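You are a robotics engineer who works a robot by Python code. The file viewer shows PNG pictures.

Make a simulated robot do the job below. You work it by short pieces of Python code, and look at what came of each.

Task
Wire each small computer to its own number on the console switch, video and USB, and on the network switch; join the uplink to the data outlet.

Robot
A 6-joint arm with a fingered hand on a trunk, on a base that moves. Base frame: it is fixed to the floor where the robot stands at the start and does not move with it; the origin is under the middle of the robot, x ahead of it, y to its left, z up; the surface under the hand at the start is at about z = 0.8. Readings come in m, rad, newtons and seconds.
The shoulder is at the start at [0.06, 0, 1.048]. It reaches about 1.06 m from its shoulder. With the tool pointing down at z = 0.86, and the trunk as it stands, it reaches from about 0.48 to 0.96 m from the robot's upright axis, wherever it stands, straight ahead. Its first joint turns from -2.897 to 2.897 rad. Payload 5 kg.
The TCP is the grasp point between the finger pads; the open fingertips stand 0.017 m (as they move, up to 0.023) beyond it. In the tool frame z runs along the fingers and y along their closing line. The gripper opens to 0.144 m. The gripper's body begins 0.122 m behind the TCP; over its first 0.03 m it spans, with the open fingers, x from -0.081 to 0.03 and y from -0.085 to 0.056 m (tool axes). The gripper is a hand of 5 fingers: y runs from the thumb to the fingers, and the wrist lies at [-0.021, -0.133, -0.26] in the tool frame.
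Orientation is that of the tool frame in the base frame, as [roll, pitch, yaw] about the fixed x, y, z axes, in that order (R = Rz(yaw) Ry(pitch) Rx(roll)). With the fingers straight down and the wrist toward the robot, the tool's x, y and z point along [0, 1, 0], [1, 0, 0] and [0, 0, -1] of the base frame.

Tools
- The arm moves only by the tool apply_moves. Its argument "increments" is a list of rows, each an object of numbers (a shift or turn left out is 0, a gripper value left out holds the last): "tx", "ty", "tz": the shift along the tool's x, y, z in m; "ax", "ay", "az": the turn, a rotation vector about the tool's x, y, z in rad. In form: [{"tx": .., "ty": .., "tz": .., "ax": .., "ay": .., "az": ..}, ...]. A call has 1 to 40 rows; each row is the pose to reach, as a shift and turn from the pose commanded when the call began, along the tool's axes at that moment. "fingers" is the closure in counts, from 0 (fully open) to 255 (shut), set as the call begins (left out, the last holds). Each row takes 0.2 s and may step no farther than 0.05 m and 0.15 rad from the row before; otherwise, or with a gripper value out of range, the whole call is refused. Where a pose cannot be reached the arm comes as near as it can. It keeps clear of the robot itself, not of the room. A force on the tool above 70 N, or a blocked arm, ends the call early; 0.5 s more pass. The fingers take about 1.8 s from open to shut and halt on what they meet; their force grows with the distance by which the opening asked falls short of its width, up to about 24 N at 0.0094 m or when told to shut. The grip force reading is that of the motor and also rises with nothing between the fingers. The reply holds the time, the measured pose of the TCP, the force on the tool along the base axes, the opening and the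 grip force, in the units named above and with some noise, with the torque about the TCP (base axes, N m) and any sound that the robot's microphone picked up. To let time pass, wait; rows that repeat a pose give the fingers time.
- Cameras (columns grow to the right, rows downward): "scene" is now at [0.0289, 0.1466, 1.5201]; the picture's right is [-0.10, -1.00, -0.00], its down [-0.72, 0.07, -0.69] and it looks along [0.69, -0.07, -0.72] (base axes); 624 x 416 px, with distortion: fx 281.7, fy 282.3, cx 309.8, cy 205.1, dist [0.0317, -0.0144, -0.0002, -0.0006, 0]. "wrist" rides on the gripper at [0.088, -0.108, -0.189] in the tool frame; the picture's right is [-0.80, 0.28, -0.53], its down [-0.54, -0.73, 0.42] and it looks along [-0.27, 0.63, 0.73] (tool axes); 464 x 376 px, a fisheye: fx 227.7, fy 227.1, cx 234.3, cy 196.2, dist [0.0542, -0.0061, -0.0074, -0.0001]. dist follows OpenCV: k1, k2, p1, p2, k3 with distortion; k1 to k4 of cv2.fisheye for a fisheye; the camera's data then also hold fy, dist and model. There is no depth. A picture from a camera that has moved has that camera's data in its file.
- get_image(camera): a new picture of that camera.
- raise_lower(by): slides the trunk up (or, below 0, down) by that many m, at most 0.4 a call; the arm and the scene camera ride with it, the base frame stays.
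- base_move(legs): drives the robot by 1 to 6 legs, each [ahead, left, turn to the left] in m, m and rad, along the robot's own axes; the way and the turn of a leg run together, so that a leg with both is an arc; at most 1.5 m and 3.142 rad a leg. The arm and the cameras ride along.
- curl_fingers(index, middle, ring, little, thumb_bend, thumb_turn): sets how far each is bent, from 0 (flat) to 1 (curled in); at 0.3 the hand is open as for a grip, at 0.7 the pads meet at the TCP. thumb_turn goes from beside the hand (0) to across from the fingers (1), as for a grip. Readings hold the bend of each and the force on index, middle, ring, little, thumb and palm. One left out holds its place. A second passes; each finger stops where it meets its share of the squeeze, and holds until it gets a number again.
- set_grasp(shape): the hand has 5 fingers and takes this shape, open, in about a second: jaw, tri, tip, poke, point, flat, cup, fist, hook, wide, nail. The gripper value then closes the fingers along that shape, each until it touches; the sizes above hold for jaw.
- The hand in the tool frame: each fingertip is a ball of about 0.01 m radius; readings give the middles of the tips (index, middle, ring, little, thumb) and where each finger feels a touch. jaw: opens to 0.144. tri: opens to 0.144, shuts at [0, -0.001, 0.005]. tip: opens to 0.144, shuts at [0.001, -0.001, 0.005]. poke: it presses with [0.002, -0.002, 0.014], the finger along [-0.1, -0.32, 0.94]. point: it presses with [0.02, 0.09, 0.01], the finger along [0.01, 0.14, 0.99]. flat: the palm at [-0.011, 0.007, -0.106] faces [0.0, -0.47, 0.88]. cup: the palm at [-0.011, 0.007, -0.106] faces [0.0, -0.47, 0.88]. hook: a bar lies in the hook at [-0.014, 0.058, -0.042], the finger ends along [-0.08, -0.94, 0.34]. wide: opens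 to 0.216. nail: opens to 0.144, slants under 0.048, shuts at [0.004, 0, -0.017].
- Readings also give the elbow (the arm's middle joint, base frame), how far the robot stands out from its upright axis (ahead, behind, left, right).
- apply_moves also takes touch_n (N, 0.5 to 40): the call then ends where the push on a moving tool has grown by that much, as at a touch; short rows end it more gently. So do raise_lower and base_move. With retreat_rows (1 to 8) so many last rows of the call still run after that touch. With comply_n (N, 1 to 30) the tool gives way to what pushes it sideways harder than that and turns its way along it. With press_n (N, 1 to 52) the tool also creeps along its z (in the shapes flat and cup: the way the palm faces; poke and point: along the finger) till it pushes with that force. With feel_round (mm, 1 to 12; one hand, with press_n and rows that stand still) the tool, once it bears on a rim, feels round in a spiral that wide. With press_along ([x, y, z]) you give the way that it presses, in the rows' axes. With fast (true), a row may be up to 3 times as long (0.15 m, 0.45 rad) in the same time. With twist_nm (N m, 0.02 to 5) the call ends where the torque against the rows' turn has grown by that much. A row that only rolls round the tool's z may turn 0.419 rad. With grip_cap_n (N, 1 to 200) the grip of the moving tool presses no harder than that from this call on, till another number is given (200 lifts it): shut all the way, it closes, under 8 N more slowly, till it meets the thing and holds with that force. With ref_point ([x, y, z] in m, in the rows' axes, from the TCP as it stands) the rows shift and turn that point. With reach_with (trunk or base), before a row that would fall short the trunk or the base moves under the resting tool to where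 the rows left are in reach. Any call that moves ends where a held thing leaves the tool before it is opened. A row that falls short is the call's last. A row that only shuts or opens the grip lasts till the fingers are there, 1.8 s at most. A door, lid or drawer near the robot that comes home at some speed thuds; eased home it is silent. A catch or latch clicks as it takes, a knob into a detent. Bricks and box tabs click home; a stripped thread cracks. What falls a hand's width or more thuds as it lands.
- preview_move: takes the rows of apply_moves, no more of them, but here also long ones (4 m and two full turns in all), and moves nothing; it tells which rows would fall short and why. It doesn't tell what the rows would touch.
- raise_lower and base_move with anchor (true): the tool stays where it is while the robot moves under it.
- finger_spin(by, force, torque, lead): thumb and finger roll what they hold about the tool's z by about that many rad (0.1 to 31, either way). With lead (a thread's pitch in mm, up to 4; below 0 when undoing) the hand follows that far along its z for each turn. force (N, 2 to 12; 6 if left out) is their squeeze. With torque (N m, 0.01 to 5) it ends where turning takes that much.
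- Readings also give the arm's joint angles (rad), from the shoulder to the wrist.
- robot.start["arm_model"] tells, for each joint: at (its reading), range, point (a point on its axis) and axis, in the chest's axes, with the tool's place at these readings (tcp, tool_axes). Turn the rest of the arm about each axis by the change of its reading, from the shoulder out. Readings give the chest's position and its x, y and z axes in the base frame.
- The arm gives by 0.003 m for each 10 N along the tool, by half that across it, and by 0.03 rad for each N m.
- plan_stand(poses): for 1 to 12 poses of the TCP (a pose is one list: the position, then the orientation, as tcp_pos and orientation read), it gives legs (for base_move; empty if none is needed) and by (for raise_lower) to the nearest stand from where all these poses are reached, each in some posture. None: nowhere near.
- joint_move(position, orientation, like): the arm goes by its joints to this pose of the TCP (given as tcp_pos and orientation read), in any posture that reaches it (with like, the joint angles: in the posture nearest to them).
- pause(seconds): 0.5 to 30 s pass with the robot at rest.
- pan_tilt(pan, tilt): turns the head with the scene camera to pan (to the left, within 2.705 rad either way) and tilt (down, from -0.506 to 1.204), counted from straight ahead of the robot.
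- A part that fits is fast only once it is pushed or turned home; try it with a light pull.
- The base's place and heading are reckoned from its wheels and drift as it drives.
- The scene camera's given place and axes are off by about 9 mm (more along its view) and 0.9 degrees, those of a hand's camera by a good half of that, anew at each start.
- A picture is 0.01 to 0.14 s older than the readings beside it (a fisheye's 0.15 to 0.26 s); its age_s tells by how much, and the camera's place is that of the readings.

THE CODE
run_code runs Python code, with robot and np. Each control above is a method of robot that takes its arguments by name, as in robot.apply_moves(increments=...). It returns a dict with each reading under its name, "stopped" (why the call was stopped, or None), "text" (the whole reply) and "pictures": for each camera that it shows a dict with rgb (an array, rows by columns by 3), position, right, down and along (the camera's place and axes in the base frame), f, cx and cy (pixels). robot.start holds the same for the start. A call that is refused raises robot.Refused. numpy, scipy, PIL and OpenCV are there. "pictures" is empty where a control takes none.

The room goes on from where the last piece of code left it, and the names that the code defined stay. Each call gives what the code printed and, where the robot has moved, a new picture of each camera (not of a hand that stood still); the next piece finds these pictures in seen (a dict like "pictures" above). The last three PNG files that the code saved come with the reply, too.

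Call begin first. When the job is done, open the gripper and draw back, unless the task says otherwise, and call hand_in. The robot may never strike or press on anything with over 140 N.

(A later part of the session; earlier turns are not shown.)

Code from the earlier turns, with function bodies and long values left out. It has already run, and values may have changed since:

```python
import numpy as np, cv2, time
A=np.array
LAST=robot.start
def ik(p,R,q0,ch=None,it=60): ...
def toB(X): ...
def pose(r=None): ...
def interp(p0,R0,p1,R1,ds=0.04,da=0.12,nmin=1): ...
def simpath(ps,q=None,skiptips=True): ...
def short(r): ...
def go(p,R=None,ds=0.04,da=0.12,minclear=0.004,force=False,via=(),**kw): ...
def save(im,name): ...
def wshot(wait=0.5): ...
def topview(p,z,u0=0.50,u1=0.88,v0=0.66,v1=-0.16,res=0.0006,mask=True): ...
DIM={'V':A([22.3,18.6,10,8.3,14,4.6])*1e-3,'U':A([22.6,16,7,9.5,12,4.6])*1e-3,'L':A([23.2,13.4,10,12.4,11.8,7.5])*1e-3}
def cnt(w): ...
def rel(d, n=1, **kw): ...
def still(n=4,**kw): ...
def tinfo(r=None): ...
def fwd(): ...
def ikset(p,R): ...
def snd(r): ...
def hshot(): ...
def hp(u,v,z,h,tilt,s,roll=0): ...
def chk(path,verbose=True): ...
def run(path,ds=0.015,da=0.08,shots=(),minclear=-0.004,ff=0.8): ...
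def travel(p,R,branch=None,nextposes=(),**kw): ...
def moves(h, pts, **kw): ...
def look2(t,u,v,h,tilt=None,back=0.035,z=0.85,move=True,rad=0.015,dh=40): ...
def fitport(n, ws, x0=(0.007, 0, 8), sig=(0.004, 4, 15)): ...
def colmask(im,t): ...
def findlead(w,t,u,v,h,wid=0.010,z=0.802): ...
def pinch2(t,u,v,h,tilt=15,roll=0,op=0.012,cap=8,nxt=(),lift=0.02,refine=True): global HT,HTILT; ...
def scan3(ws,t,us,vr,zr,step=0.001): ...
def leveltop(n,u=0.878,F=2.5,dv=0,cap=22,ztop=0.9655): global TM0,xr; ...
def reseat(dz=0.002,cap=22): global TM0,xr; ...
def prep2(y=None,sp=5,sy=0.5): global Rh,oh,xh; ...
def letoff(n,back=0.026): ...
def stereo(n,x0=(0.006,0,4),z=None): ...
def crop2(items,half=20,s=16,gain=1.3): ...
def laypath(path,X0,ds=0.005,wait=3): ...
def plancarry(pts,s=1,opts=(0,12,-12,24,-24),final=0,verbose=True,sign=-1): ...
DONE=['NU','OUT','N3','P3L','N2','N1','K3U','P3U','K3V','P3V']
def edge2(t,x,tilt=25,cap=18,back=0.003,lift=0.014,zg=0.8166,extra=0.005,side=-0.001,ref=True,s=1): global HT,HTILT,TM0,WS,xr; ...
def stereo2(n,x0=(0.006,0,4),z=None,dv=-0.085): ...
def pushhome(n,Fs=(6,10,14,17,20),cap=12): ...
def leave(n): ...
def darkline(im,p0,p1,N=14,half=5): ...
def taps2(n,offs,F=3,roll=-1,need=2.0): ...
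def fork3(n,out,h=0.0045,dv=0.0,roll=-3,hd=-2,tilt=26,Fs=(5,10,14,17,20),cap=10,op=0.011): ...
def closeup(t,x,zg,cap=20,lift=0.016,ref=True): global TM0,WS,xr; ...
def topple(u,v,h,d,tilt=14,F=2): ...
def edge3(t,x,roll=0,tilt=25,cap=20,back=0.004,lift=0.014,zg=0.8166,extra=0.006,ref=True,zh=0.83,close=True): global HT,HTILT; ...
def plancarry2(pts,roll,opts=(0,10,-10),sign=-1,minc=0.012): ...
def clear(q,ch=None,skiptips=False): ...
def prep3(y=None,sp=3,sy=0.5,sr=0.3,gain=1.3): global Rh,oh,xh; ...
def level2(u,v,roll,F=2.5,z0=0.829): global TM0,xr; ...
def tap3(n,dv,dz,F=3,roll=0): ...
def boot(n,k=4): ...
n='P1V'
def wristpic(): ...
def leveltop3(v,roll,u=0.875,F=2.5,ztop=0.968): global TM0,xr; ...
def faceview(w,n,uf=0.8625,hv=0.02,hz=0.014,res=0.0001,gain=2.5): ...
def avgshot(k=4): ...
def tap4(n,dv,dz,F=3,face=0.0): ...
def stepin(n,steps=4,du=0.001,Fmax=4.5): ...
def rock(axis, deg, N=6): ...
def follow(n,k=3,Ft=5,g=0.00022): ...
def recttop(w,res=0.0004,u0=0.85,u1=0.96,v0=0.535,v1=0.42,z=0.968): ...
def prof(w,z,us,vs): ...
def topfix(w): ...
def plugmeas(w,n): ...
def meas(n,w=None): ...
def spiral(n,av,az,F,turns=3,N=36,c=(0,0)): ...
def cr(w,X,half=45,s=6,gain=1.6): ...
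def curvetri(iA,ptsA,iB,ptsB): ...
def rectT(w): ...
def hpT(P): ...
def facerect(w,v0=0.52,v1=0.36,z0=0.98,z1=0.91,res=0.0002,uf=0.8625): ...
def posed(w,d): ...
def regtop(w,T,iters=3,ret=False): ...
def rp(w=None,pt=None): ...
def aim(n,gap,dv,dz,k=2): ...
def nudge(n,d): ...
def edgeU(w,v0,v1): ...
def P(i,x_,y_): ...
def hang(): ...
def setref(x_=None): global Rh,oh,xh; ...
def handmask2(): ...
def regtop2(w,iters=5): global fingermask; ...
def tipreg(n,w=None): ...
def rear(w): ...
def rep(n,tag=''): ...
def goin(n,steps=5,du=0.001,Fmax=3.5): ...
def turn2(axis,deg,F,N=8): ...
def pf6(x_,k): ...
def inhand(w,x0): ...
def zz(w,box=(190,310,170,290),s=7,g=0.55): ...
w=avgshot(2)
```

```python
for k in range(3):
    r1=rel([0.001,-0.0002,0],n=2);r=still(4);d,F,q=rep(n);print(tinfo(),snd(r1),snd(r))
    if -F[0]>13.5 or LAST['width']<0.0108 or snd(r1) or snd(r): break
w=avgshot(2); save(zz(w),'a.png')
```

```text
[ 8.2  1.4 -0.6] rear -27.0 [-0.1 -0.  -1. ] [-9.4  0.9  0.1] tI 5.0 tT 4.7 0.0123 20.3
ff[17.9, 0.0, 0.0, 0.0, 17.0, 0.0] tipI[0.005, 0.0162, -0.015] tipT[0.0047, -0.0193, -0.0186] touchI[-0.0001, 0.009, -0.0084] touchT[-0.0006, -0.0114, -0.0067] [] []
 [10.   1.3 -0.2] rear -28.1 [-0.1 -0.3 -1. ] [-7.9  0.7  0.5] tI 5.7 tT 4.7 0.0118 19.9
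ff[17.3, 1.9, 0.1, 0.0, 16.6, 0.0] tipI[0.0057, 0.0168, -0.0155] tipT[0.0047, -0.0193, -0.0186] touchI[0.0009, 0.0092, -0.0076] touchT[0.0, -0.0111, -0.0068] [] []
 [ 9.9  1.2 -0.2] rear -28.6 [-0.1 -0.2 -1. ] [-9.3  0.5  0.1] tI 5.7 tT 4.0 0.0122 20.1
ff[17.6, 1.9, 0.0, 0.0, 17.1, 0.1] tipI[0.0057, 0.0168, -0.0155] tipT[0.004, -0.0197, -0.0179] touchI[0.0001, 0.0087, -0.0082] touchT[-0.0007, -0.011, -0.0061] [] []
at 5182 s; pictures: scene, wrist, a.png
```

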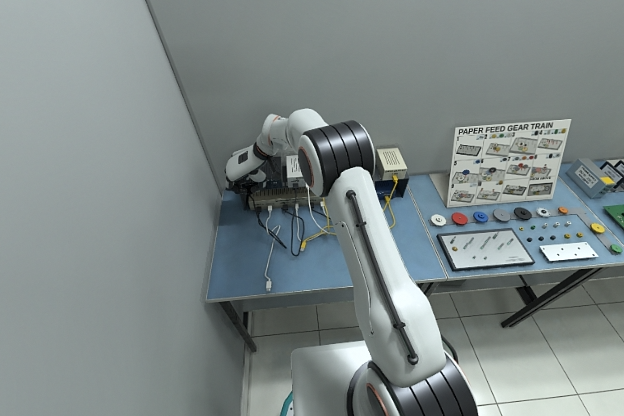

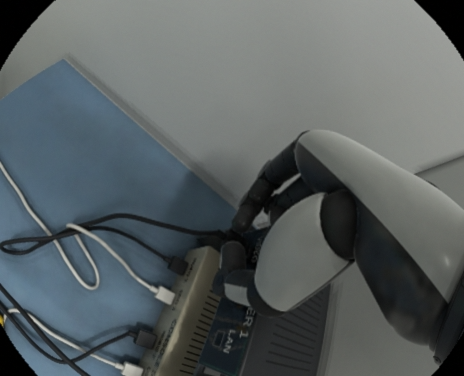

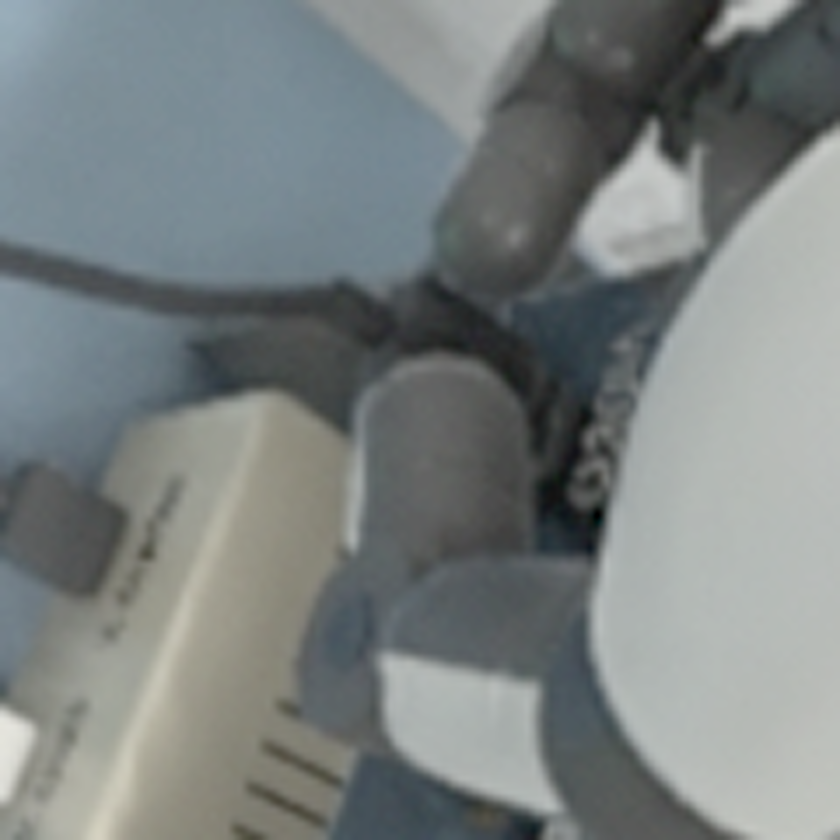

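```python
print(DIM)
r=still(5,press_n=2,press_along=fwd()); r=still(4); d,F,q=rep(n); print(tinfo())
```

```text
{'V': array([0.0223, 0.0186, 0.01  , 0.0083, 0.014 , 0.0046]), 'U': array([0.0226, 0.016 , 0.007 , 0.0095, 0.012 , 0.0046]), 'L': array([0.0232, 0.0134, 0.01  , 0.0124, 0.0118, 0.0075])}
 [ 9.4  0.4 -0.3] rear -26.6 [-0.2 -0.2 -1. ] [-3.5  0.4  0.2] tI 5.7 tT 4.0 0.0121 20.6
ff[18.0, 0.4, 0.1, 0.1, 17.3, 0.0] tipI[0.0057, 0.0168, -0.0155] tipT[0.004, -0.0197, -0.0179] touchI[0.001, 0.0094, -0.0076] touchT[-0.0007, -0.0102, -0.0072]
at 5184 s; pictures: scene, wrist
```

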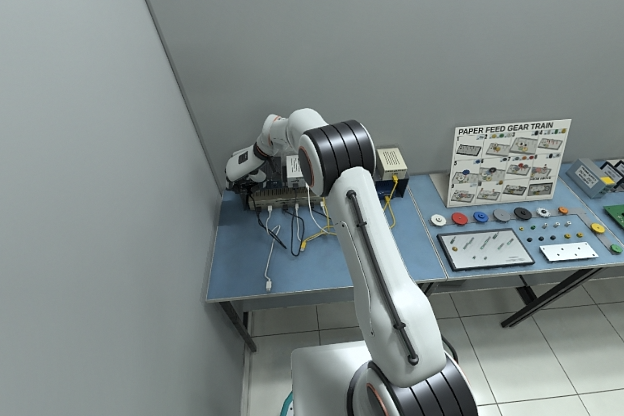

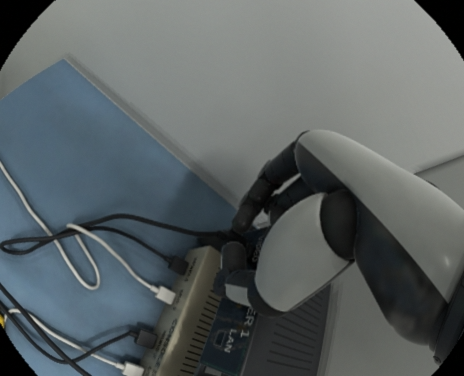

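```python
rel([-0.0007,0,0],n=2); r=still(3); print(short(r))
r=moves(0,[(0,0,0),(0,0,0.0003),(0,0,0.0006),(0,0,0.001),(0,0,0.0015),(0,0,0.0015)],fingers=cnt(0.0176),grip_cap_n=200); print(short(r),tinfo(),snd(r))
r=still(3); d,F,q=rep(n)
w=avgshot(2); save(zz(w),'a.png')
```

```text
B[0.8475 0.4812 0.9243] F[-0.9 -0.4  0.5] w0.0117 ff19.9 st=None 
B[0.8462 0.4827 0.9266] F[ 0.4  0.1 -0.5] w0.0177 ff0.2 st=None  ff[0.0, 0.2, 0.0, 0.0, 0.0, 0.1] tipI[0.0037, 0.0197, -0.0152] tipT[0.003, -0.0202, -0.0183] touchINone touchTNone []
 [8.6 0.7 1.4] rear -25.6 [-0.1 -0.2 -0.9] [-1.8 -0.1  1.1] tI 3.7 tT 3.0 0.0173 0.0
at 5190 s; pictures: scene, wrist, a.png
```

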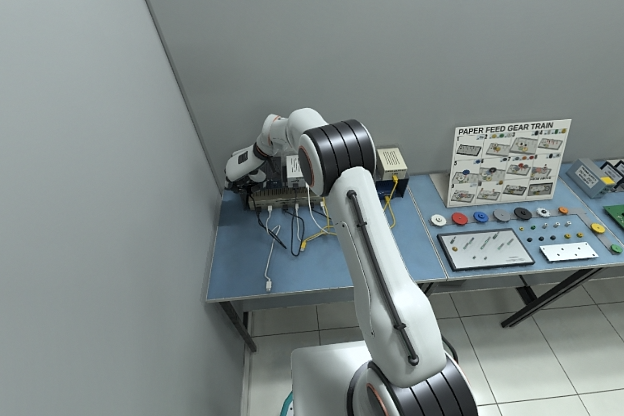

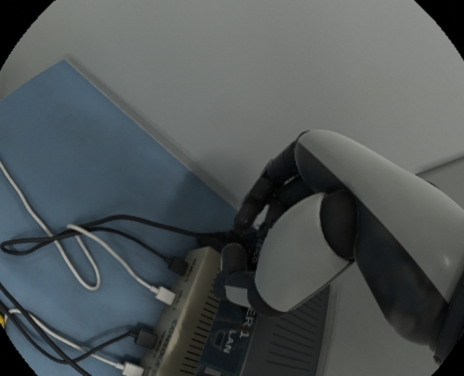

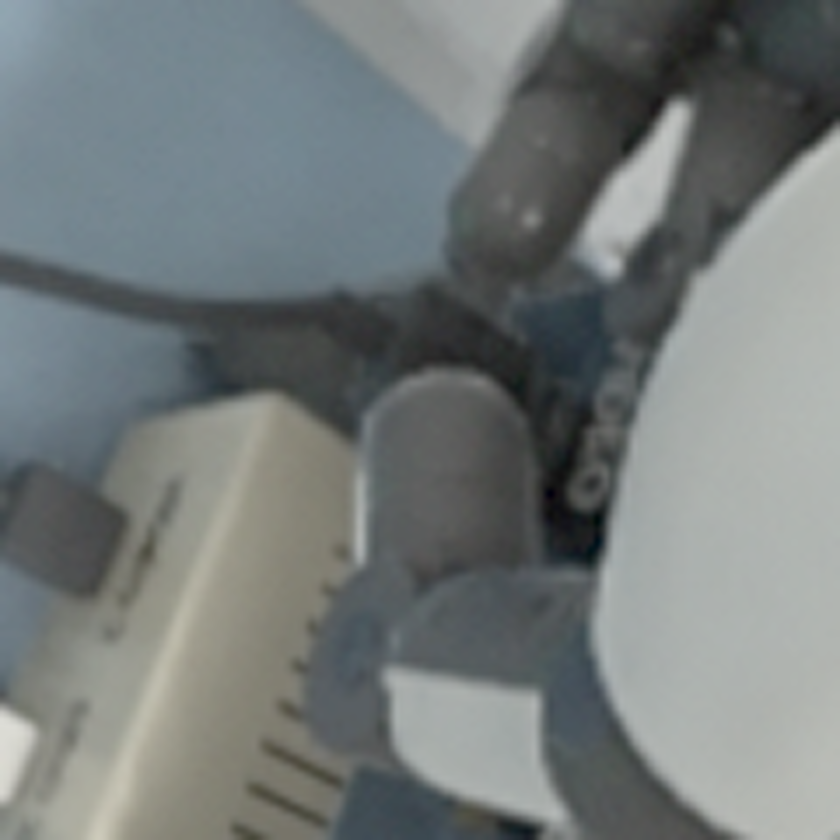

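```python
p,R=pose(); print([np.round(toB(p+R@A(t_)),4) for t_ in LAST['fingertips']], LAST['finger forces'], LAST['touch'])
r=rel([-0.002,0,0.003],n=2); print(short(r),tinfo())
r=rel([-0.002,0,0.008],n=2); print(short(r),tinfo())
r=rel([-0.012,0,0.010],n=3); print(short(r),tinfo())
w=avgshot(2); save(zz(w),'a.png')
```

```text
[array([0.8386, 0.5025, 0.9407]), array([0.8445, 0.4789, 0.9956]), array([0.8651, 0.4744, 1.0107]), array([0.8791, 0.4726, 1.0232]), array([0.8393, 0.4631, 0.9445])] [0.0, 1.6, 0.1, 0.0, 0.0, 0.1] [None, [-0.024, 0.0265, -0.0375], None, None, None]
B[0.8447 0.4824 0.9294] F[ 1.2 -0.1 -0.3] w0.0174 ff0.0 st=None  ff[0.0, 0.0, 0.1, 0.0, 0.0, 0.0] tipI[0.0043, 0.0192, -0.0153] tipT[0.003, -0.0202, -0.0183] touchINone touchTNone
B[0.8439 0.4826 0.9365] F[ 0.2 -0.   0.4] w0.0174 ff0.0 st=None  ff[0.1, 0.0, 0.1, 0.1, 0.0, 0.1] tipI[0.0043, 0.0192, -0.0153] tipT[0.003, -0.0202, -0.0183] touchINone touchTNone
B[0.8308 0.4817 0.9476] F[0.2 0.4 0.3] w0.0174 ff0.1 st=None  ff[0.0, 0.0, 0.1, 0.0, 0.0, 0.0] tipI[0.0043, 0.0192, -0.0153] tipT[0.003, -0.0202, -0.0183] touchINone touchTNone
at 5193 s; pictures: scene, wrist, a.png
```

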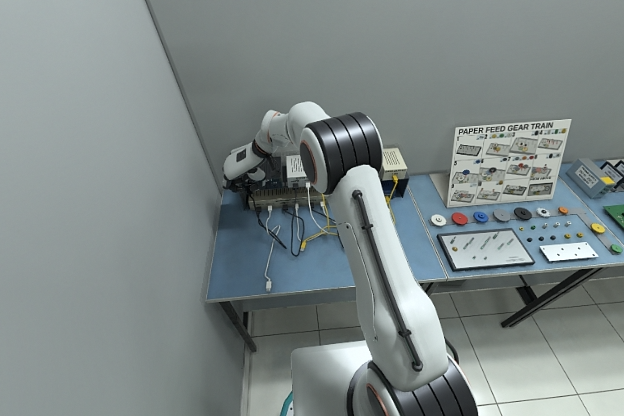

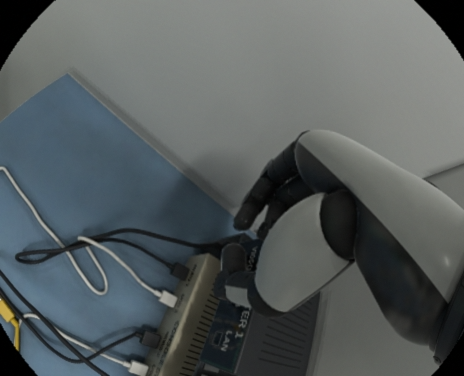

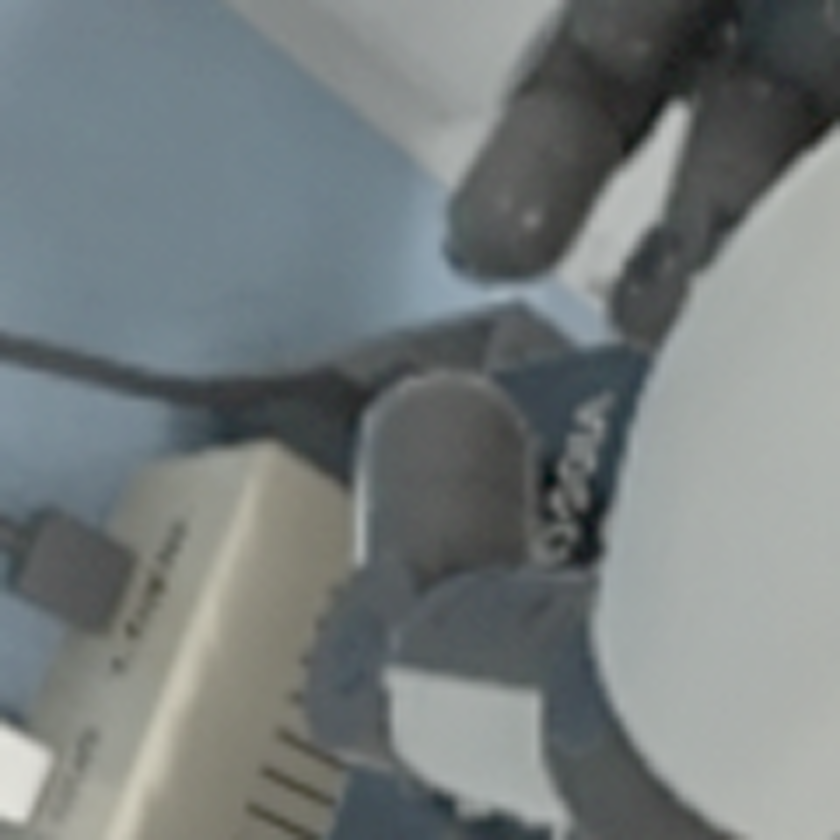

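```python
r=rel([-0.05,-0.01,0.04],n=3); print(short(r))
print(np.round(LAST['joint angles'],2))
```

```text
B[0.7821 0.4719 0.9888] F[-0.1  0.2 -0.8] w0.0174 ff0.0 st=None 
[-0.28  0.61  0.    1.56  0.59  0.9  -2.12]
at 5194 s; pictures: scene, wrist
```

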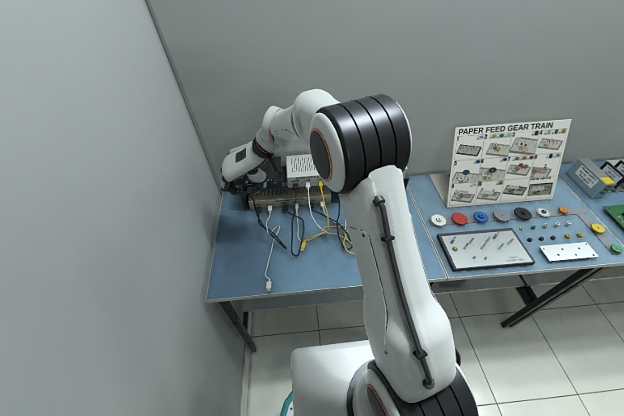

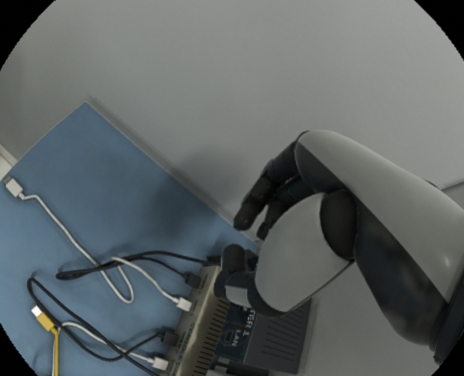

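```python
HS=1;HTILT=25
for pts in ([(0.69,0.38,1.02,180),(0.68,0.34,1.02,150),(0.68,0.33,1.02,120),(0.68,0.33,1.02,90),(0.68,0.33,1.02,60),(0.68,0.33,1.02,30),(0.70,0.38,1.01,0),(0.79,0.47,0.99,0)],):
    path=plancarry2(pts,10,opts=(0,10,-10,-25),sign=1)
    if path: print(chk(path))
```

```text
plan 1.19 [-0.67  0.72  0.    1.44 -1.06  1.33  2.42]
True [-0.67  0.72  0.    1.44 -1.06  1.33  2.42] (0.014246472394095981, 'lwall', 10) 0.47 would fall short: row 22 (row 22: joint 6 at its end (1 is at the shoulder); short by 0.013 m and 4.643 rad; another posture of the arm reaches the last pose; with reach_with the robot looks for a pla
False
at 5194 s; pictures: scene, wrist
```

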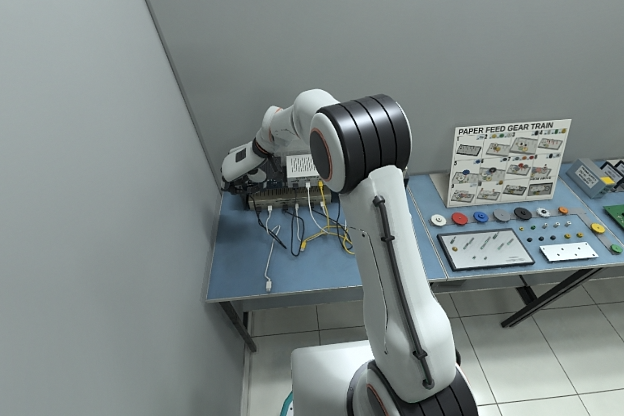

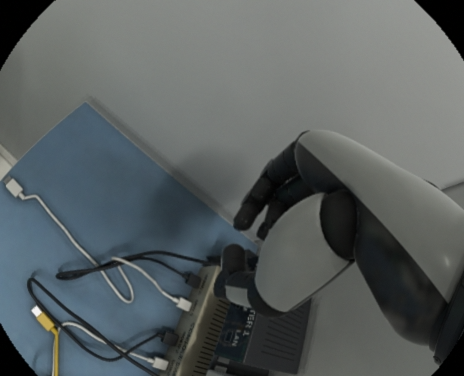

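```python
print(chk(path[:3]))
run(path[:3],ds=0.02,da=0.1,ff=-1)
print(chk(path[3:]))
```

```text
True [ 0.    0.33  0.    1.99  0.65  0.87 -1.2 ] (0.10163100906751385, 'rack', 3) 0.11 every row is in reach

True
0 B[0.6847 0.3751 1.0019] F[0.8 0.2 0.7] w0.0174 ff0.0 st=None  0.1 []
1 B[0.6754 0.3405 1.0043] F[ 0.   0.3 -0.3] w0.0174 ff0.1 st=None  0.0 []
2 B[0.6752 0.3314 1.0015] F[-0.9  0.7  0.4] w0.0174 ff0.1 st=None  0.0 []
True [-0.67  0.73  0.    1.44 -1.06  1.33  2.42] (0.014235595172383868, 'lwall', 10) 0.47 every row is in reach

True
at 5200 s; pictures: scene, wrist
```

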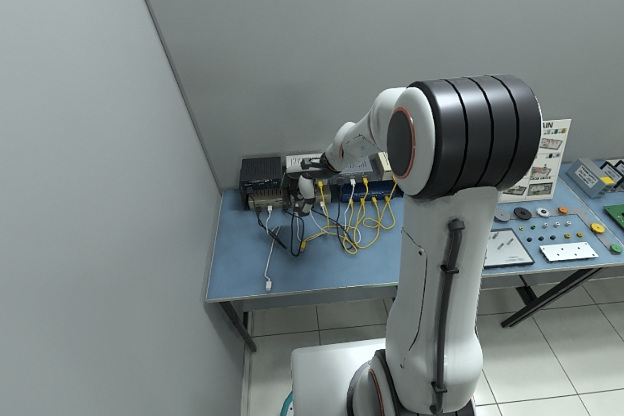

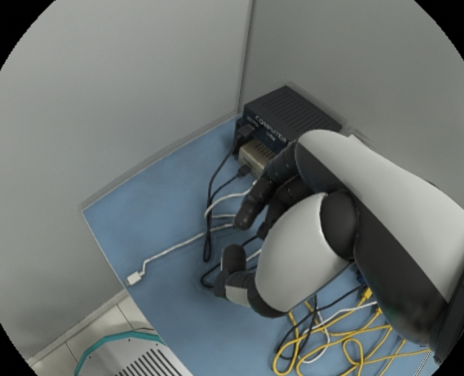

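```python
run(path[3:-1],ds=0.02,da=0.1,ff=-1)
go(*hp(0.79,0.40,0.985,0,25,1,5)); w2=wshot(0.3)
run(path[-1:],ds=0.02,da=0.1,ff=-1); 
go(*hp(0.795,0.478,0.972,0,25,1,10),minclear=-0.004); w1=wshot(0.3)
xp,c,im=fitport(n,[w1,w2],x0=(0.004,0,2));xq,c,im1=fitport(n,[w2,w1],x0=xp)
save(np.hstack([im,im1]),'a.png')
```

```text
0 B[0.6759 0.3349 1.0054] F[-0.5 -0.5  0.4] w0.0174 ff0.1 st=None  0.0 []
1 B[0.6795 0.333  1.0028] F[ 0.1 -1.1  0.4] w0.0174 ff0.0 st=None  0.0 []
2 B[0.6823 0.3355 1.0019] F[-0.1  0.7  0.8] w0.0174 ff0.1 st=None  0.0 []
3 B[0.7035 0.3814 0.993 ] F[ 0.2  0.5 -0.5] w0.0174 ff0.0 st=None  0.0 []
0 B[0.7923 0.4708 0.9728] F[-0.   0.1  0.5] w0.0174 ff0.1 st=None  0.0 []
out 5.9 yaw 3.0 pitch -0.7 [0.1 0.2 0.7] centre [0.8455 0.481  0.9322]
out 6.0 yaw 3.8 pitch 2.1 [0.1 0.2 0.8] centre [0.8454 0.4807 0.9313]
at 5210 s; pictures: scene, wrist, a.png
```

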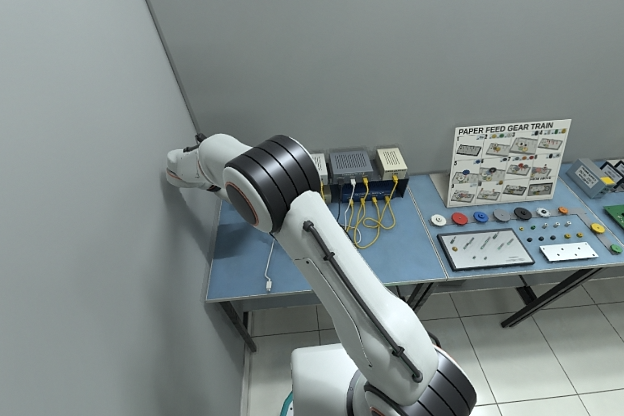

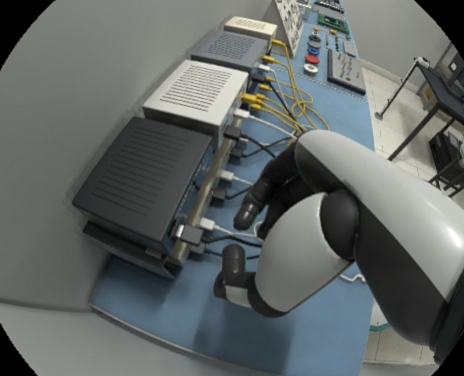

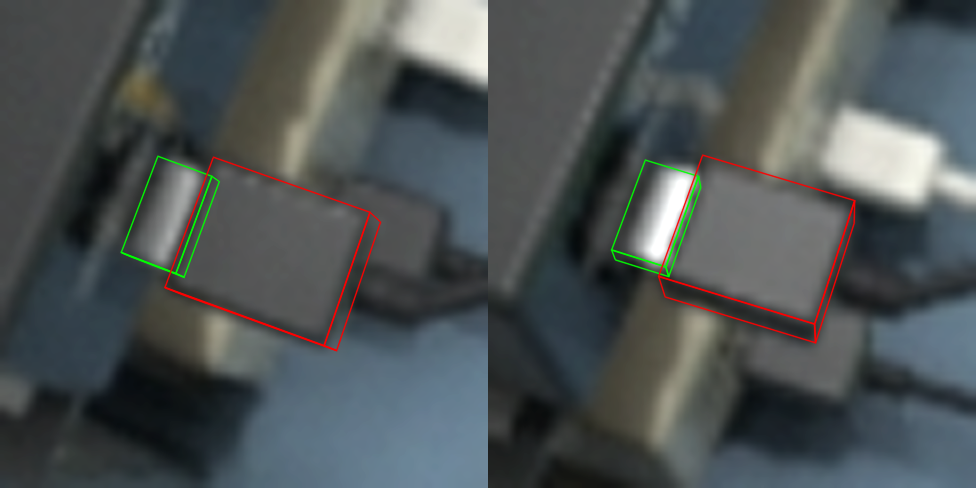

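```python
for roll in (8,10,12):
  for uu in (0.8207,0.830):
    p,R=hp(uu,0.4805,0.937,0,26,1,roll);q,e=ik(p,R,LAST['joint angles']);print(roll,uu,e,clear(q,skiptips=True))
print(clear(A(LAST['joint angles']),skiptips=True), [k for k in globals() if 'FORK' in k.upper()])
```

```text
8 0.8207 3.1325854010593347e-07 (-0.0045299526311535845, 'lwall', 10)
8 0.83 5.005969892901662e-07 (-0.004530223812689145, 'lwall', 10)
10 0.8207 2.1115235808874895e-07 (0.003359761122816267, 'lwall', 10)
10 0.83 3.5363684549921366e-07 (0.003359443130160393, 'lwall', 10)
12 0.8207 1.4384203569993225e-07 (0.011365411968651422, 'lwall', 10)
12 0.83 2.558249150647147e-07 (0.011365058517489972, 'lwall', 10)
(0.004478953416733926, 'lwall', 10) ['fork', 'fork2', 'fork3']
at 5210 s; pictures: none, as the robot has not moved
```

```python
got,im=fork3(n,0.006,h=0.005,dv=-0.001,roll=8.5,hd=0,Fs=(4,7)); save(im,'a.png'); 
if not got: print(np.round(boot(n)*1000,1))
```

```text
at [-0.3 -1.5  5.1] B[0.8246 0.483  0.9204] F[-0.3  0.3 -0.3] w0.0113 ff0.0 st=None 
boot B[0.8245 0.4836 0.9203] F[-2.1 -1.  -0.5] w0.0001 ff10.1 st=None  ff[8.9, 0.0, 0.0, 0.0, 8.2, 0.1] tipI[0.0061, 0.0107, -0.0152] tipT[0.0042, -0.0111, -0.0182] touchI[0.0037, 0.0026, -0.0062] touchT[0.004, -0.004, -0.0071]
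4 ball-rear -19.0 dv -0.3 dz 3.9 [-3.1 -0.5 -0. ] ff[9.4, 0.0, 0.0, 0.0, 9.4, 0.0] tipI[0.0061, 0.0107, -0.0152] tipT[0.003, -0.0106, -0.0176] touchI[0.0034, 0.004, -0.006] touchT[0.0024, -0.0031, -0.0073] []
7 ball-rear -19.1 dv -1.8 dz 4.6 [-5.6 -0.3  0.2] ff[12.2, 0.0, 0.0, 0.0, 10.3, 0.1] tipI[0.0061, 0.0107, -0.0152] tipT[0.0012, -0.0106, -0.0188] touchI[0.0039, 0.0047, -0.0061] touchT[0.0012, -0.003, -0.0071] []
[-37.5  -1.4  -4.7]
at 5223 s; pictures: scene, wrist, a.png
```

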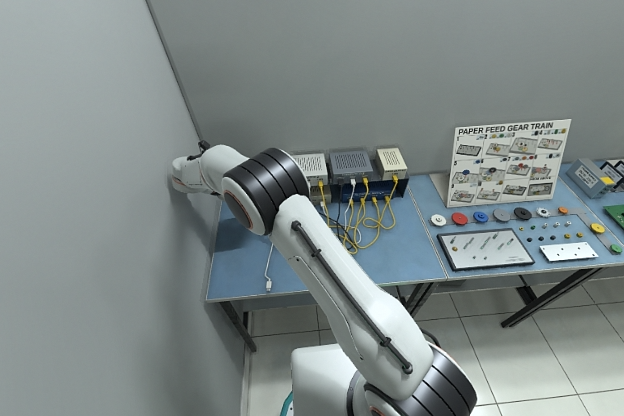

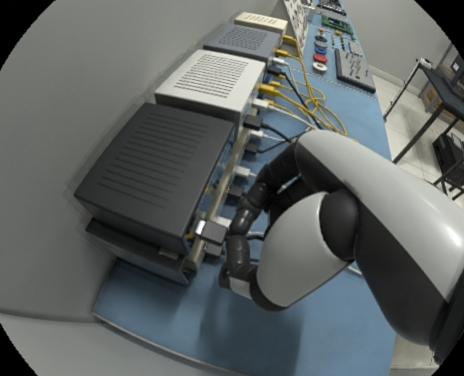

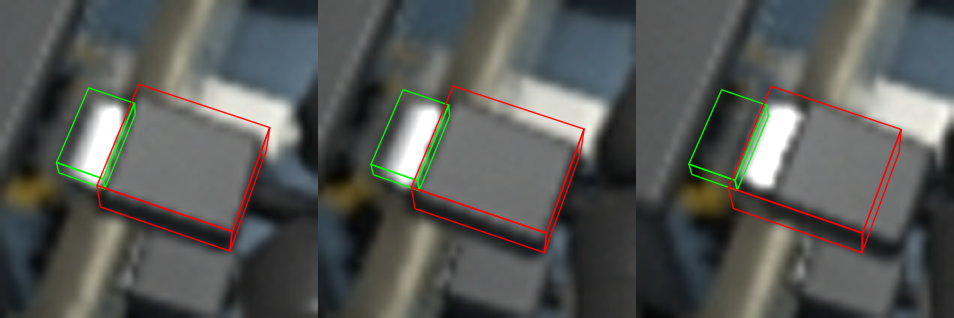

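```python
still(4,press_n=4,press_along=fwd(),grip_cap_n=10)
e=boot(n); print(np.round(e*1000,1))
r=rel([0,-e[1]*0.8,-e[2]*0.5],n=3); r=still(3); print(short(r),tinfo(),np.round(boot(n)*1000,1))
r=rel([0,0,-e[2]*0.45],n=3); r=still(3); print(short(r),tinfo(),np.round(boot(n)*1000,1))
got,im=pushhome(n,Fs=(6,9),cap=10); save(im,'a.png'); print(np.round(boot(n)*1000,1))
```

```text
[-37.6  -1.3  -4.4]
B[0.8269 0.4849 0.9223] F[-2.7 -0.4 -0.8] w0.0001 ff10.1 st=None  ff[10.7, 0.0, 0.0, 0.0, 9.5, 0.0] tipI[0.0061, 0.0107, -0.0152] tipT[0.0027, -0.0115, -0.018] touchI[0.0029, 0.0037, -0.006] touchT[0.0026, -0.0031, -0.0068] [-35.3   1.4  -2.4]
B[0.8246 0.4848 0.924 ] F[-5.7 -0.7 -1. ] w0.0001 ff10.1 st=None  ff[10.0, 0.0, 0.1, 0.0, 9.9, 0.1] tipI[0.0061, 0.0107, -0.0152] tipT[0.0019, -0.0109, -0.0176] touchI[0.0034, 0.0037, -0.0055] touchT[0.0028, -0.0033, -0.0067] [-37.9   1.2  -1.2]
6 ball-rear -19.8 dv 0.2 dz 9.0 [-5.5 -0.  -0.7] ff[9.8, 0.0, 0.0, 0.1, 10.0, 0.1] tipI[0.0061, 0.0107, -0.0152] tipT[0.0019, -0.0109, -0.0176] touchI[0.0045, 0.004, -0.0068] touchT[0.003, -0.0025, -0.0071] []
9 ball-rear -18.0 dv -0.7 dz 8.4 [-8.1 -0.5 -0. ] ff[13.9, 0.1, 0.1, 0.0, 10.1, 0.1] tipI[0.0061, 0.0107, -0.0152] tipT[0.0019, -0.0109, -0.0176] touchI[0.005, 0.0051, -0.0063] touchT[0.002, -0.0025, -0.0067] []
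[-35.3  -0.2  -0.5]
at 5236 s; pictures: scene, wrist, a.png
```

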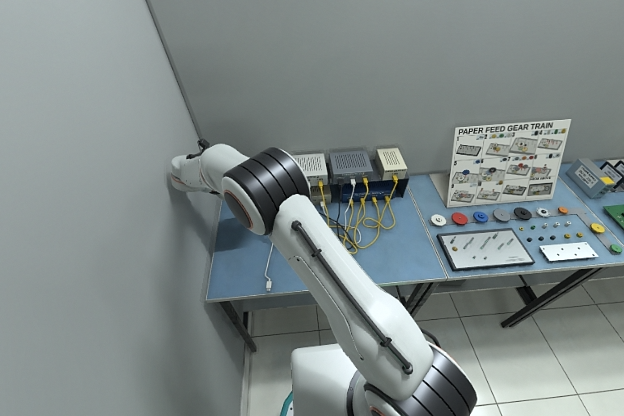

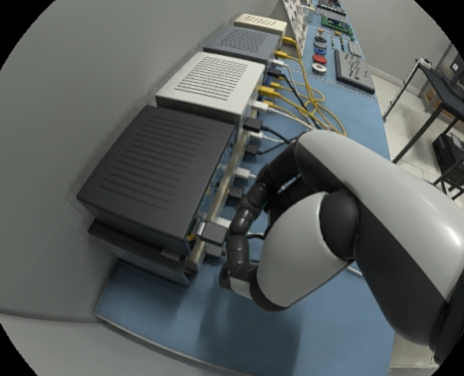

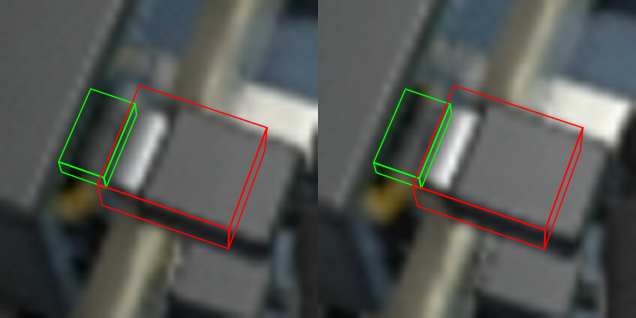

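```python
got,im=pushhome(n,Fs=(12,15),cap=10); save(im,'a.png'); print(got,np.round(boot(n)*1000,1))
```

```text
12 ball-rear -16.7 dv -1.2 dz 9.3 [-10.6  -1.3   0.4] ff[15.0, 0.1, 0.0, 0.1, 10.3, 0.0] tipI[0.0061, 0.0107, -0.0152] tipT[0.0019, -0.0109, -0.0176] touchI[0.0049, 0.0048, -0.0074] touchT[0.0018, -0.003, -0.0074] []
15 ball-rear -14.4 dv -1.2 dz 8.6 [-11.3  -1.2   0.5] ff[15.4, 0.0, 0.0, 0.0, 10.6, 0.0] tipI[0.0061, 0.0107, -0.0152] tipT[0.0019, -0.0109, -0.0176] touchI[0.0052, 0.0048, -0.0059] touchT[0.0016, -0.0031, -0.0067] ['heard: snap']
True [-32.2  -0.9  -0.8]
at 5241 s; pictures: scene, wrist, a.png
```

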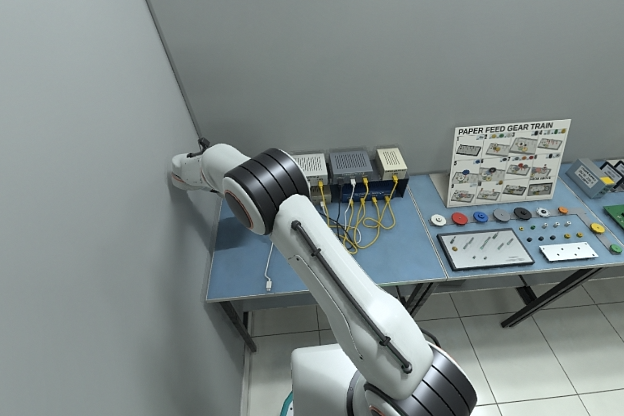

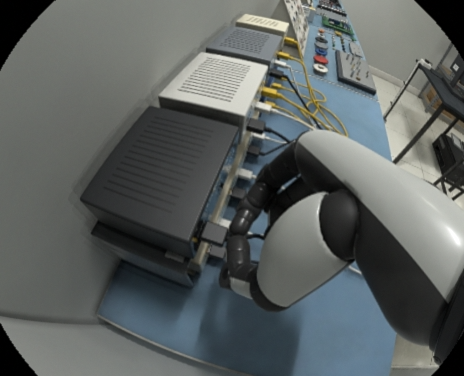

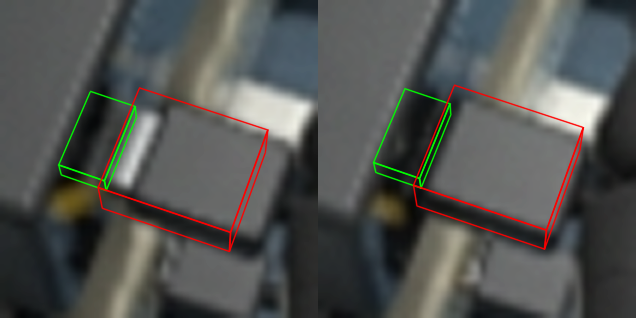

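```python
im=leave(n); save(im,'a.png'); DONE.append('P1V'); print(len(DONE),DONE)
```

```text
ball-rear -14.3 []
out 0.6 yaw -2.2 pitch -3.6 [0.3 0.6 1.6] centre [0.8507 0.4825 0.9328]
18 ['NU', 'OUT', 'N3', 'P3L', 'N2', 'N1', 'K3U', 'P3U', 'K3V', 'P3V', 'K2U', 'P2L', 'P2U', 'K2V', 'P2V', 'K1V', 'K1U', 'P1V']
at 5247 s; pictures: scene, wrist, a.png
```

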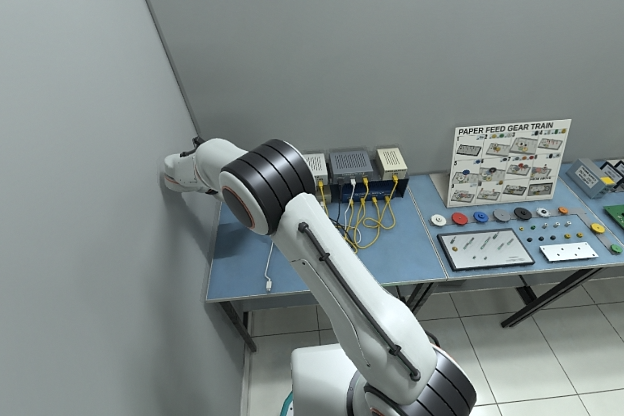

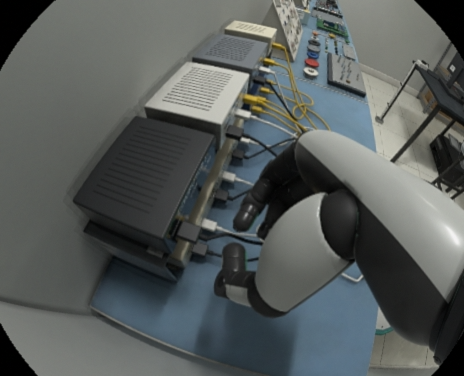

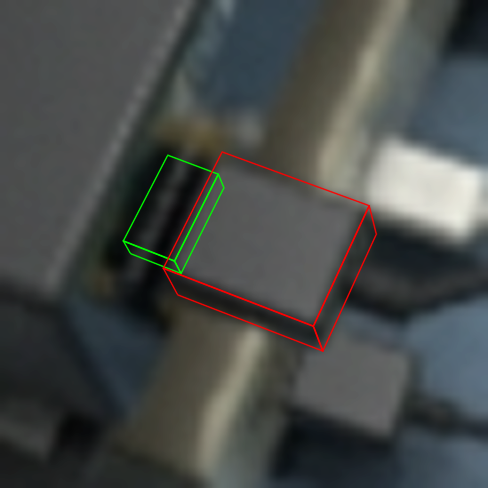

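```python
rel([-0.03,-0.005,0.04],n=3)
go(*hp(0.70,0.38,1.0,0,25,1,10),minclear=-0.004)
path=plancarry2([(0.68,0.33,1.02,30),(0.68,0.33,1.02,60),(0.68,0.33,1.02,90),(0.68,0.30,1.02,120)],0,sign=1)
if path and chk(path): run(path,ds=0.02,da=0.1,ff=-1)
```

```text
plan 1.44 [ 0.12  0.3   0.    2.1   0.93  0.88 -1.6 ]
True [ 0.12  0.3   0.    2.1   0.93  0.88 -1.6 ] (0.11658717876757235, 'lwall', 10) 0.53 every row is in reach

0 B[0.6832 0.3328 1.0033] F[-0.5 -0.4 -0.5] w0.0149 ff0.0 st=None  0.0 []
1 B[0.6829 0.3299 1.0018] F[0.1 0.3 0.3] w0.0149 ff0.0 st=None  0.0 []
2 B[0.6782 0.3317 1.002 ] F[ 0.2 -0.  -0.2] w0.0149 ff0.1 st=None  0.0 []
3 B[0.6773 0.302  1.0059] F[0.1 0.1 0.1] w0.0149 ff0.1 st=None  0.0 []
at 5256 s; pictures: scene, wrist
```

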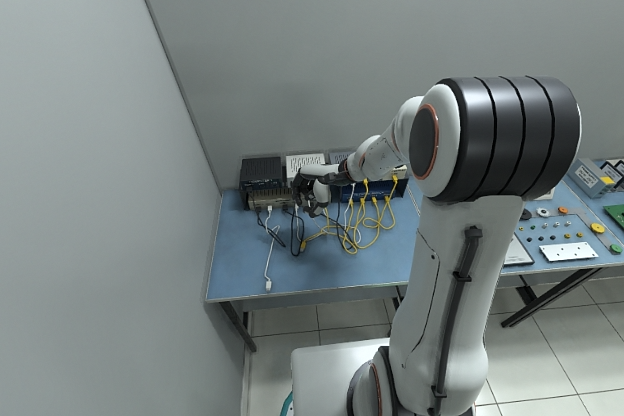

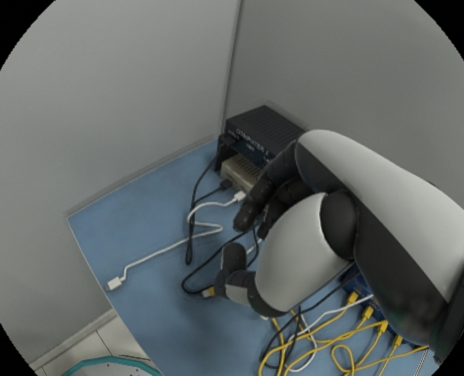

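```python
w=avgshot(3);h=hshot()
a=topview(w,0.802,0.50,0.88,0.60,0.22,res=0.0006);b=topview(h,0.802,0.50,0.88,0.60,0.22,res=0.0006)
go(*hp(0.68,0.32,0.93,150,25,1,0)); w2=avgshot(3); c=topview(w2,0.802,0.50,0.88,0.60,0.22,res=0.0006)
save(np.hstack([a,b,c]),'a.png')
```

```text
at 5260 s; pictures: scene, wrist, a.png
```

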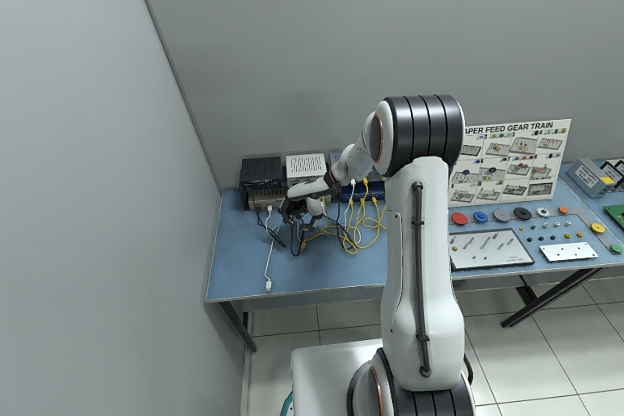

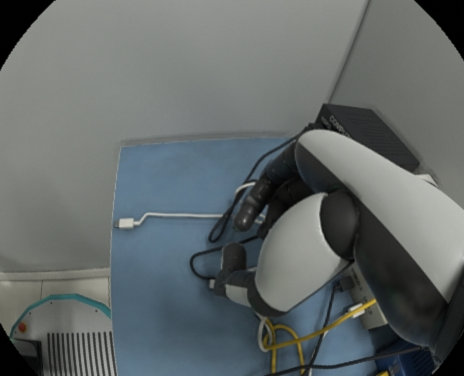

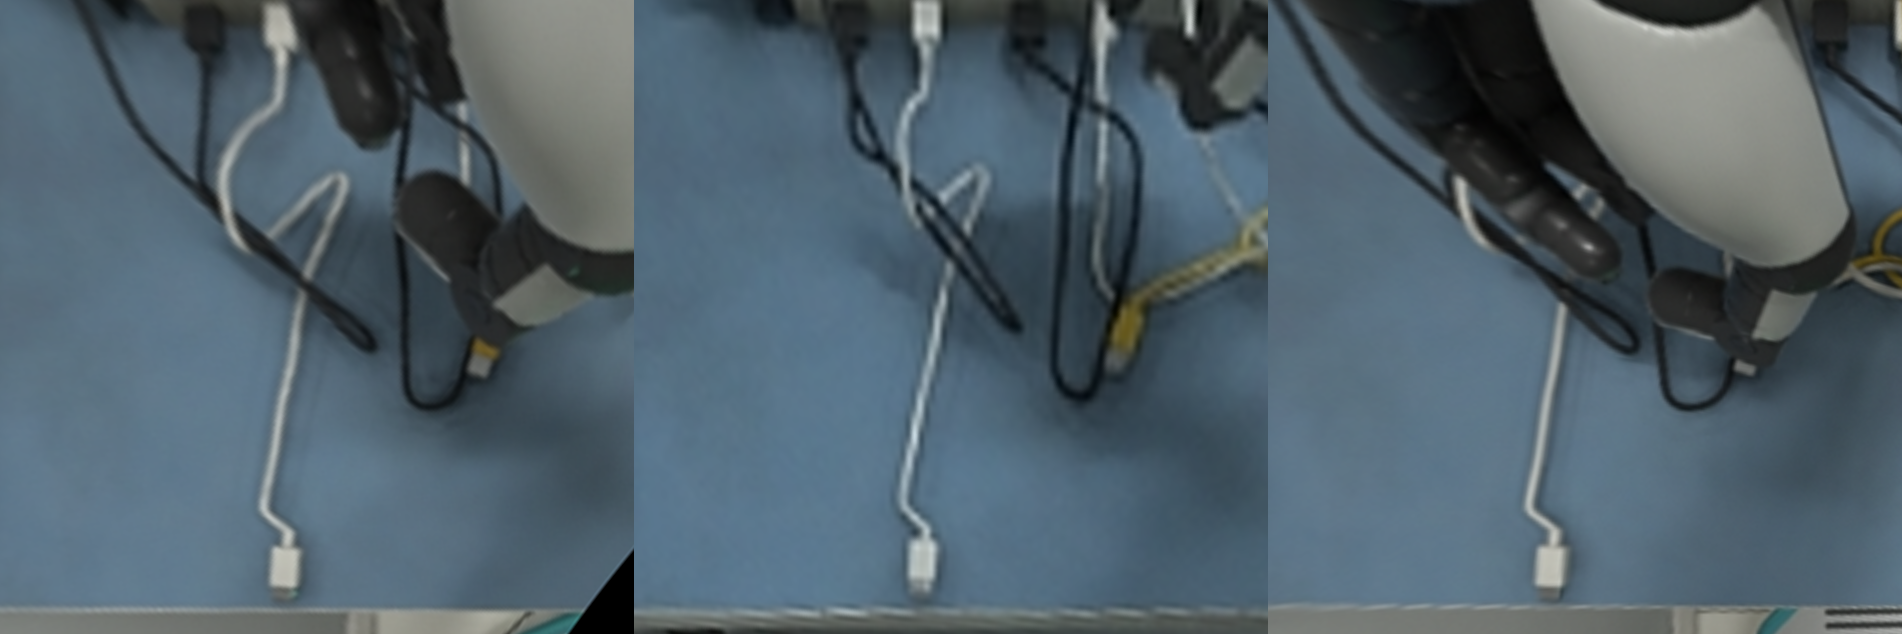

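```python
def plantest(start,pts,roll,sign,opts=(0,10,-10),minc=0.012):
    p0,R0=start;qs=[q for q in ikset(p0,R0) if q[5]*sign>0]
    beam=[(0,q,p0,R0,[]) for q in qs];print([np.round(q,2) for q in qs])
    for k,(u,v,z,h) in enumerate(pts):
        new=[];last=k==len(pts)-1
        for dt,dr in ([(0,0)] if last else [(a,b) for a in opts for b in (0,10,-10)]):
            p,R=hp(u,v,z,h,HTILT+dt,1,roll+dr)
            for c,q,pp,RR,path in beam:
                ok,q2,w,mj=simpath(interp(pp,RR,p,R,0.02,0.08),q,skiptips=False)
                if ok and (w[0]>minc or (w[1]=='table' and w[0]>0.004)) and mj<0.5 and q2[5]*sign>0.2: new.append((c+mj+abs(dt)/60+abs(dr)/50,q2,p,R,path+[(dt,dr,round(mj,2))]))
        if not new: print('no way at',k);return None
        new.sort(key=lambda b:b[0]);beam=new[:5]
    print('plan',round(beam[0][0],2),np.round(beam[0][1],2),beam[0][4])
PTS=[(0.555,0.42,0.86,175),(0.58,0.34,0.88,160),(0.62,0.30,0.90,135),(0.67,0.31,0.93,110),(0.68,0.33,0.96,85),(0.68,0.34,0.97,60),(0.68,0.36,0.98,30),(0.72,0.40,0.99,5),(0.80,0.43,1.0,0)]
for sg in (1,-1): plantest(hp(0.541,0.428,0.83,178,25,1,9),PTS,9,sg)
```

```text
[array([-0.3 ,  0.79,  0.  ,  1.86,  0.56,  1.02, -1.99])]
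no way at 5
[array([-0.3 ,  0.79,  0.  ,  1.86, -2.03, -1.02,  1.7 ])]
plan 1.26 [-0.62  0.68  0.    1.5   2.79 -1.3  -0.02] [(0, 0, np.float64(0.04)), (0, 0, np.float64(0.04)), (0, 0, np.float64(0.03)), (0, 0, np.float64(0.05)), (0, 0, np.float64(0.06)), (10, 0, np.float64(0.26)), (0, 0, np.float64(0.45)), (0, 0, np.float64(0.09)), (0, 0, np.float64(0.08))]
at 5260 s; pictures: none, as the robot has not moved
```

```python
go(*hp(0.68,0.32,1.02,150,25,1,0)); go(*hp(0.66,0.10,1.03,150,25,1,0))
r=travel(*hp(0.63,0.15,1.03,165,25,1,0),branch=-1); print(short(r),np.round(LAST['joint angles'],2))
go(*hp(0.58,0.42,0.95,178,25,1,0))
n='P1U';t='U'
x,im,w=look2('U',0.541,0.428,178,tilt=25); save(im,'a.png')
```

```text
jmove B[0.5751 0.15   1.0932] F[-0.  -0.2 -0.3] w0.0149 ff0.1 st=None  [0.368, 0.316, 0.0, 1.808, -1.951, -1.843, 2.023]
B[0.6242 0.1517 1.0142] F[-0.2 -0.1 -0.1] w0.0149 ff0.1 st=None  [ 0.34  0.54  0.    1.69 -1.99 -1.7   1.92]
off by 0.0043 0.007 time: 5275.2
tcp_pos: [0.6709, 0.2492, 0.9323]
orientation: [3.139, -0.431, 2.834]
force: [-0.1, -0.5, -0.2]
torque: [0.01, 0.02, 0.03]
width: 0.0149
finger_force: 0.1
shape: nail
bend: [0.73, 0.93, 0.95, 0.96, 0.51, 1.0]
finger forces: [0.1, 0.0, 0.1, 0.1, 0.0, 0.0]
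fingertips: [[0.0035, 0.0174, -0
plug [  0.5407   0.4276 176.6065] coarse [  0.541   0.428 174.   ] 0.92
at 5277 s; pictures: scene, wrist, a.png
```

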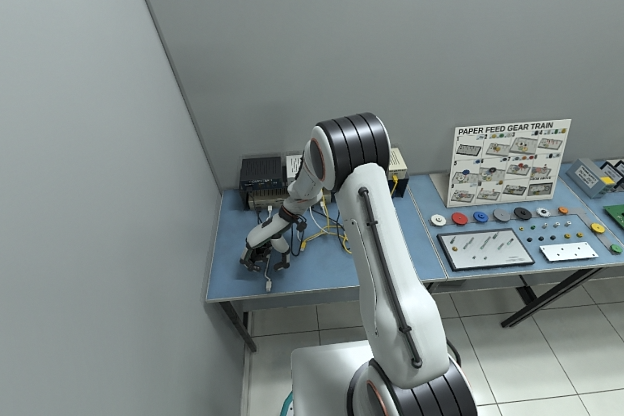

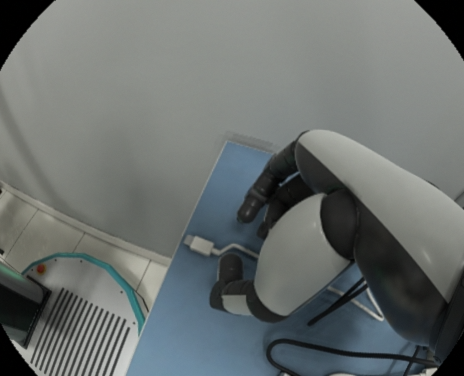

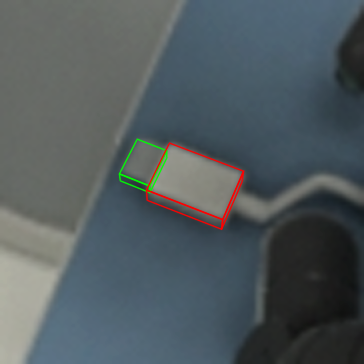

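```python
im=edge3('U',x,roll=9,back=0.004,extra=0.005,zg=0.8147,lift=0.010); save(im,'a.png')
```

```text
down zc 0.8151 0.02 [0.08, -0.16, 0.19] ff[0.1, 0.0, 0.0, 0.1, 0.0, 0.0] tipI[0.0036, 0.02, -0.0162] tipT[0.0043, -0.0224, -0.0185] touchINone touchTNone
zc 0.8151 ff[0.1, 0.0, 0.0, 0.1, 0.0, 0.0] tipI[0.0036, 0.02, -0.0162] tipT[0.0043, -0.0224, -0.0185] touchINone touchTNone
shut zc 0.8167 B[0.5395 0.4264 0.8   ] F[0.4 0.1 0.5] w0.0072 ff19.8 st=None  ff[17.5, 0.0, 0.0, 0.0, 17.4, 0.0] tipI[0.0039, 0.0135, -0.0147] tipT[0.0029, -0.0173, -0.0167] touchI[-0.0015, 0.0067, -0.0067] touchT[-0.0012, -0.0082, -0.0052]
up B[0.5405 0.4275 0.809 ] F[-0.   0.8  0.2] w0.0072 ff19.8 st=None  ff[17.3, 0.1, 0.0, 0.0, 17.4, 0.0] tipI[0.0039, 0.0135, -0.0147] tipT[0.0029, -0.0173, -0.0167] touchI[-0.0022, 0.0069, -0.0073] touchT[-0.0017, -0.0088, -0.0061]
flatref [-0.0003 -0.0009 -0.0056 -2.4704  0.6322 -9.0285]
at 5289 s; pictures: scene, wrist, a.png
```

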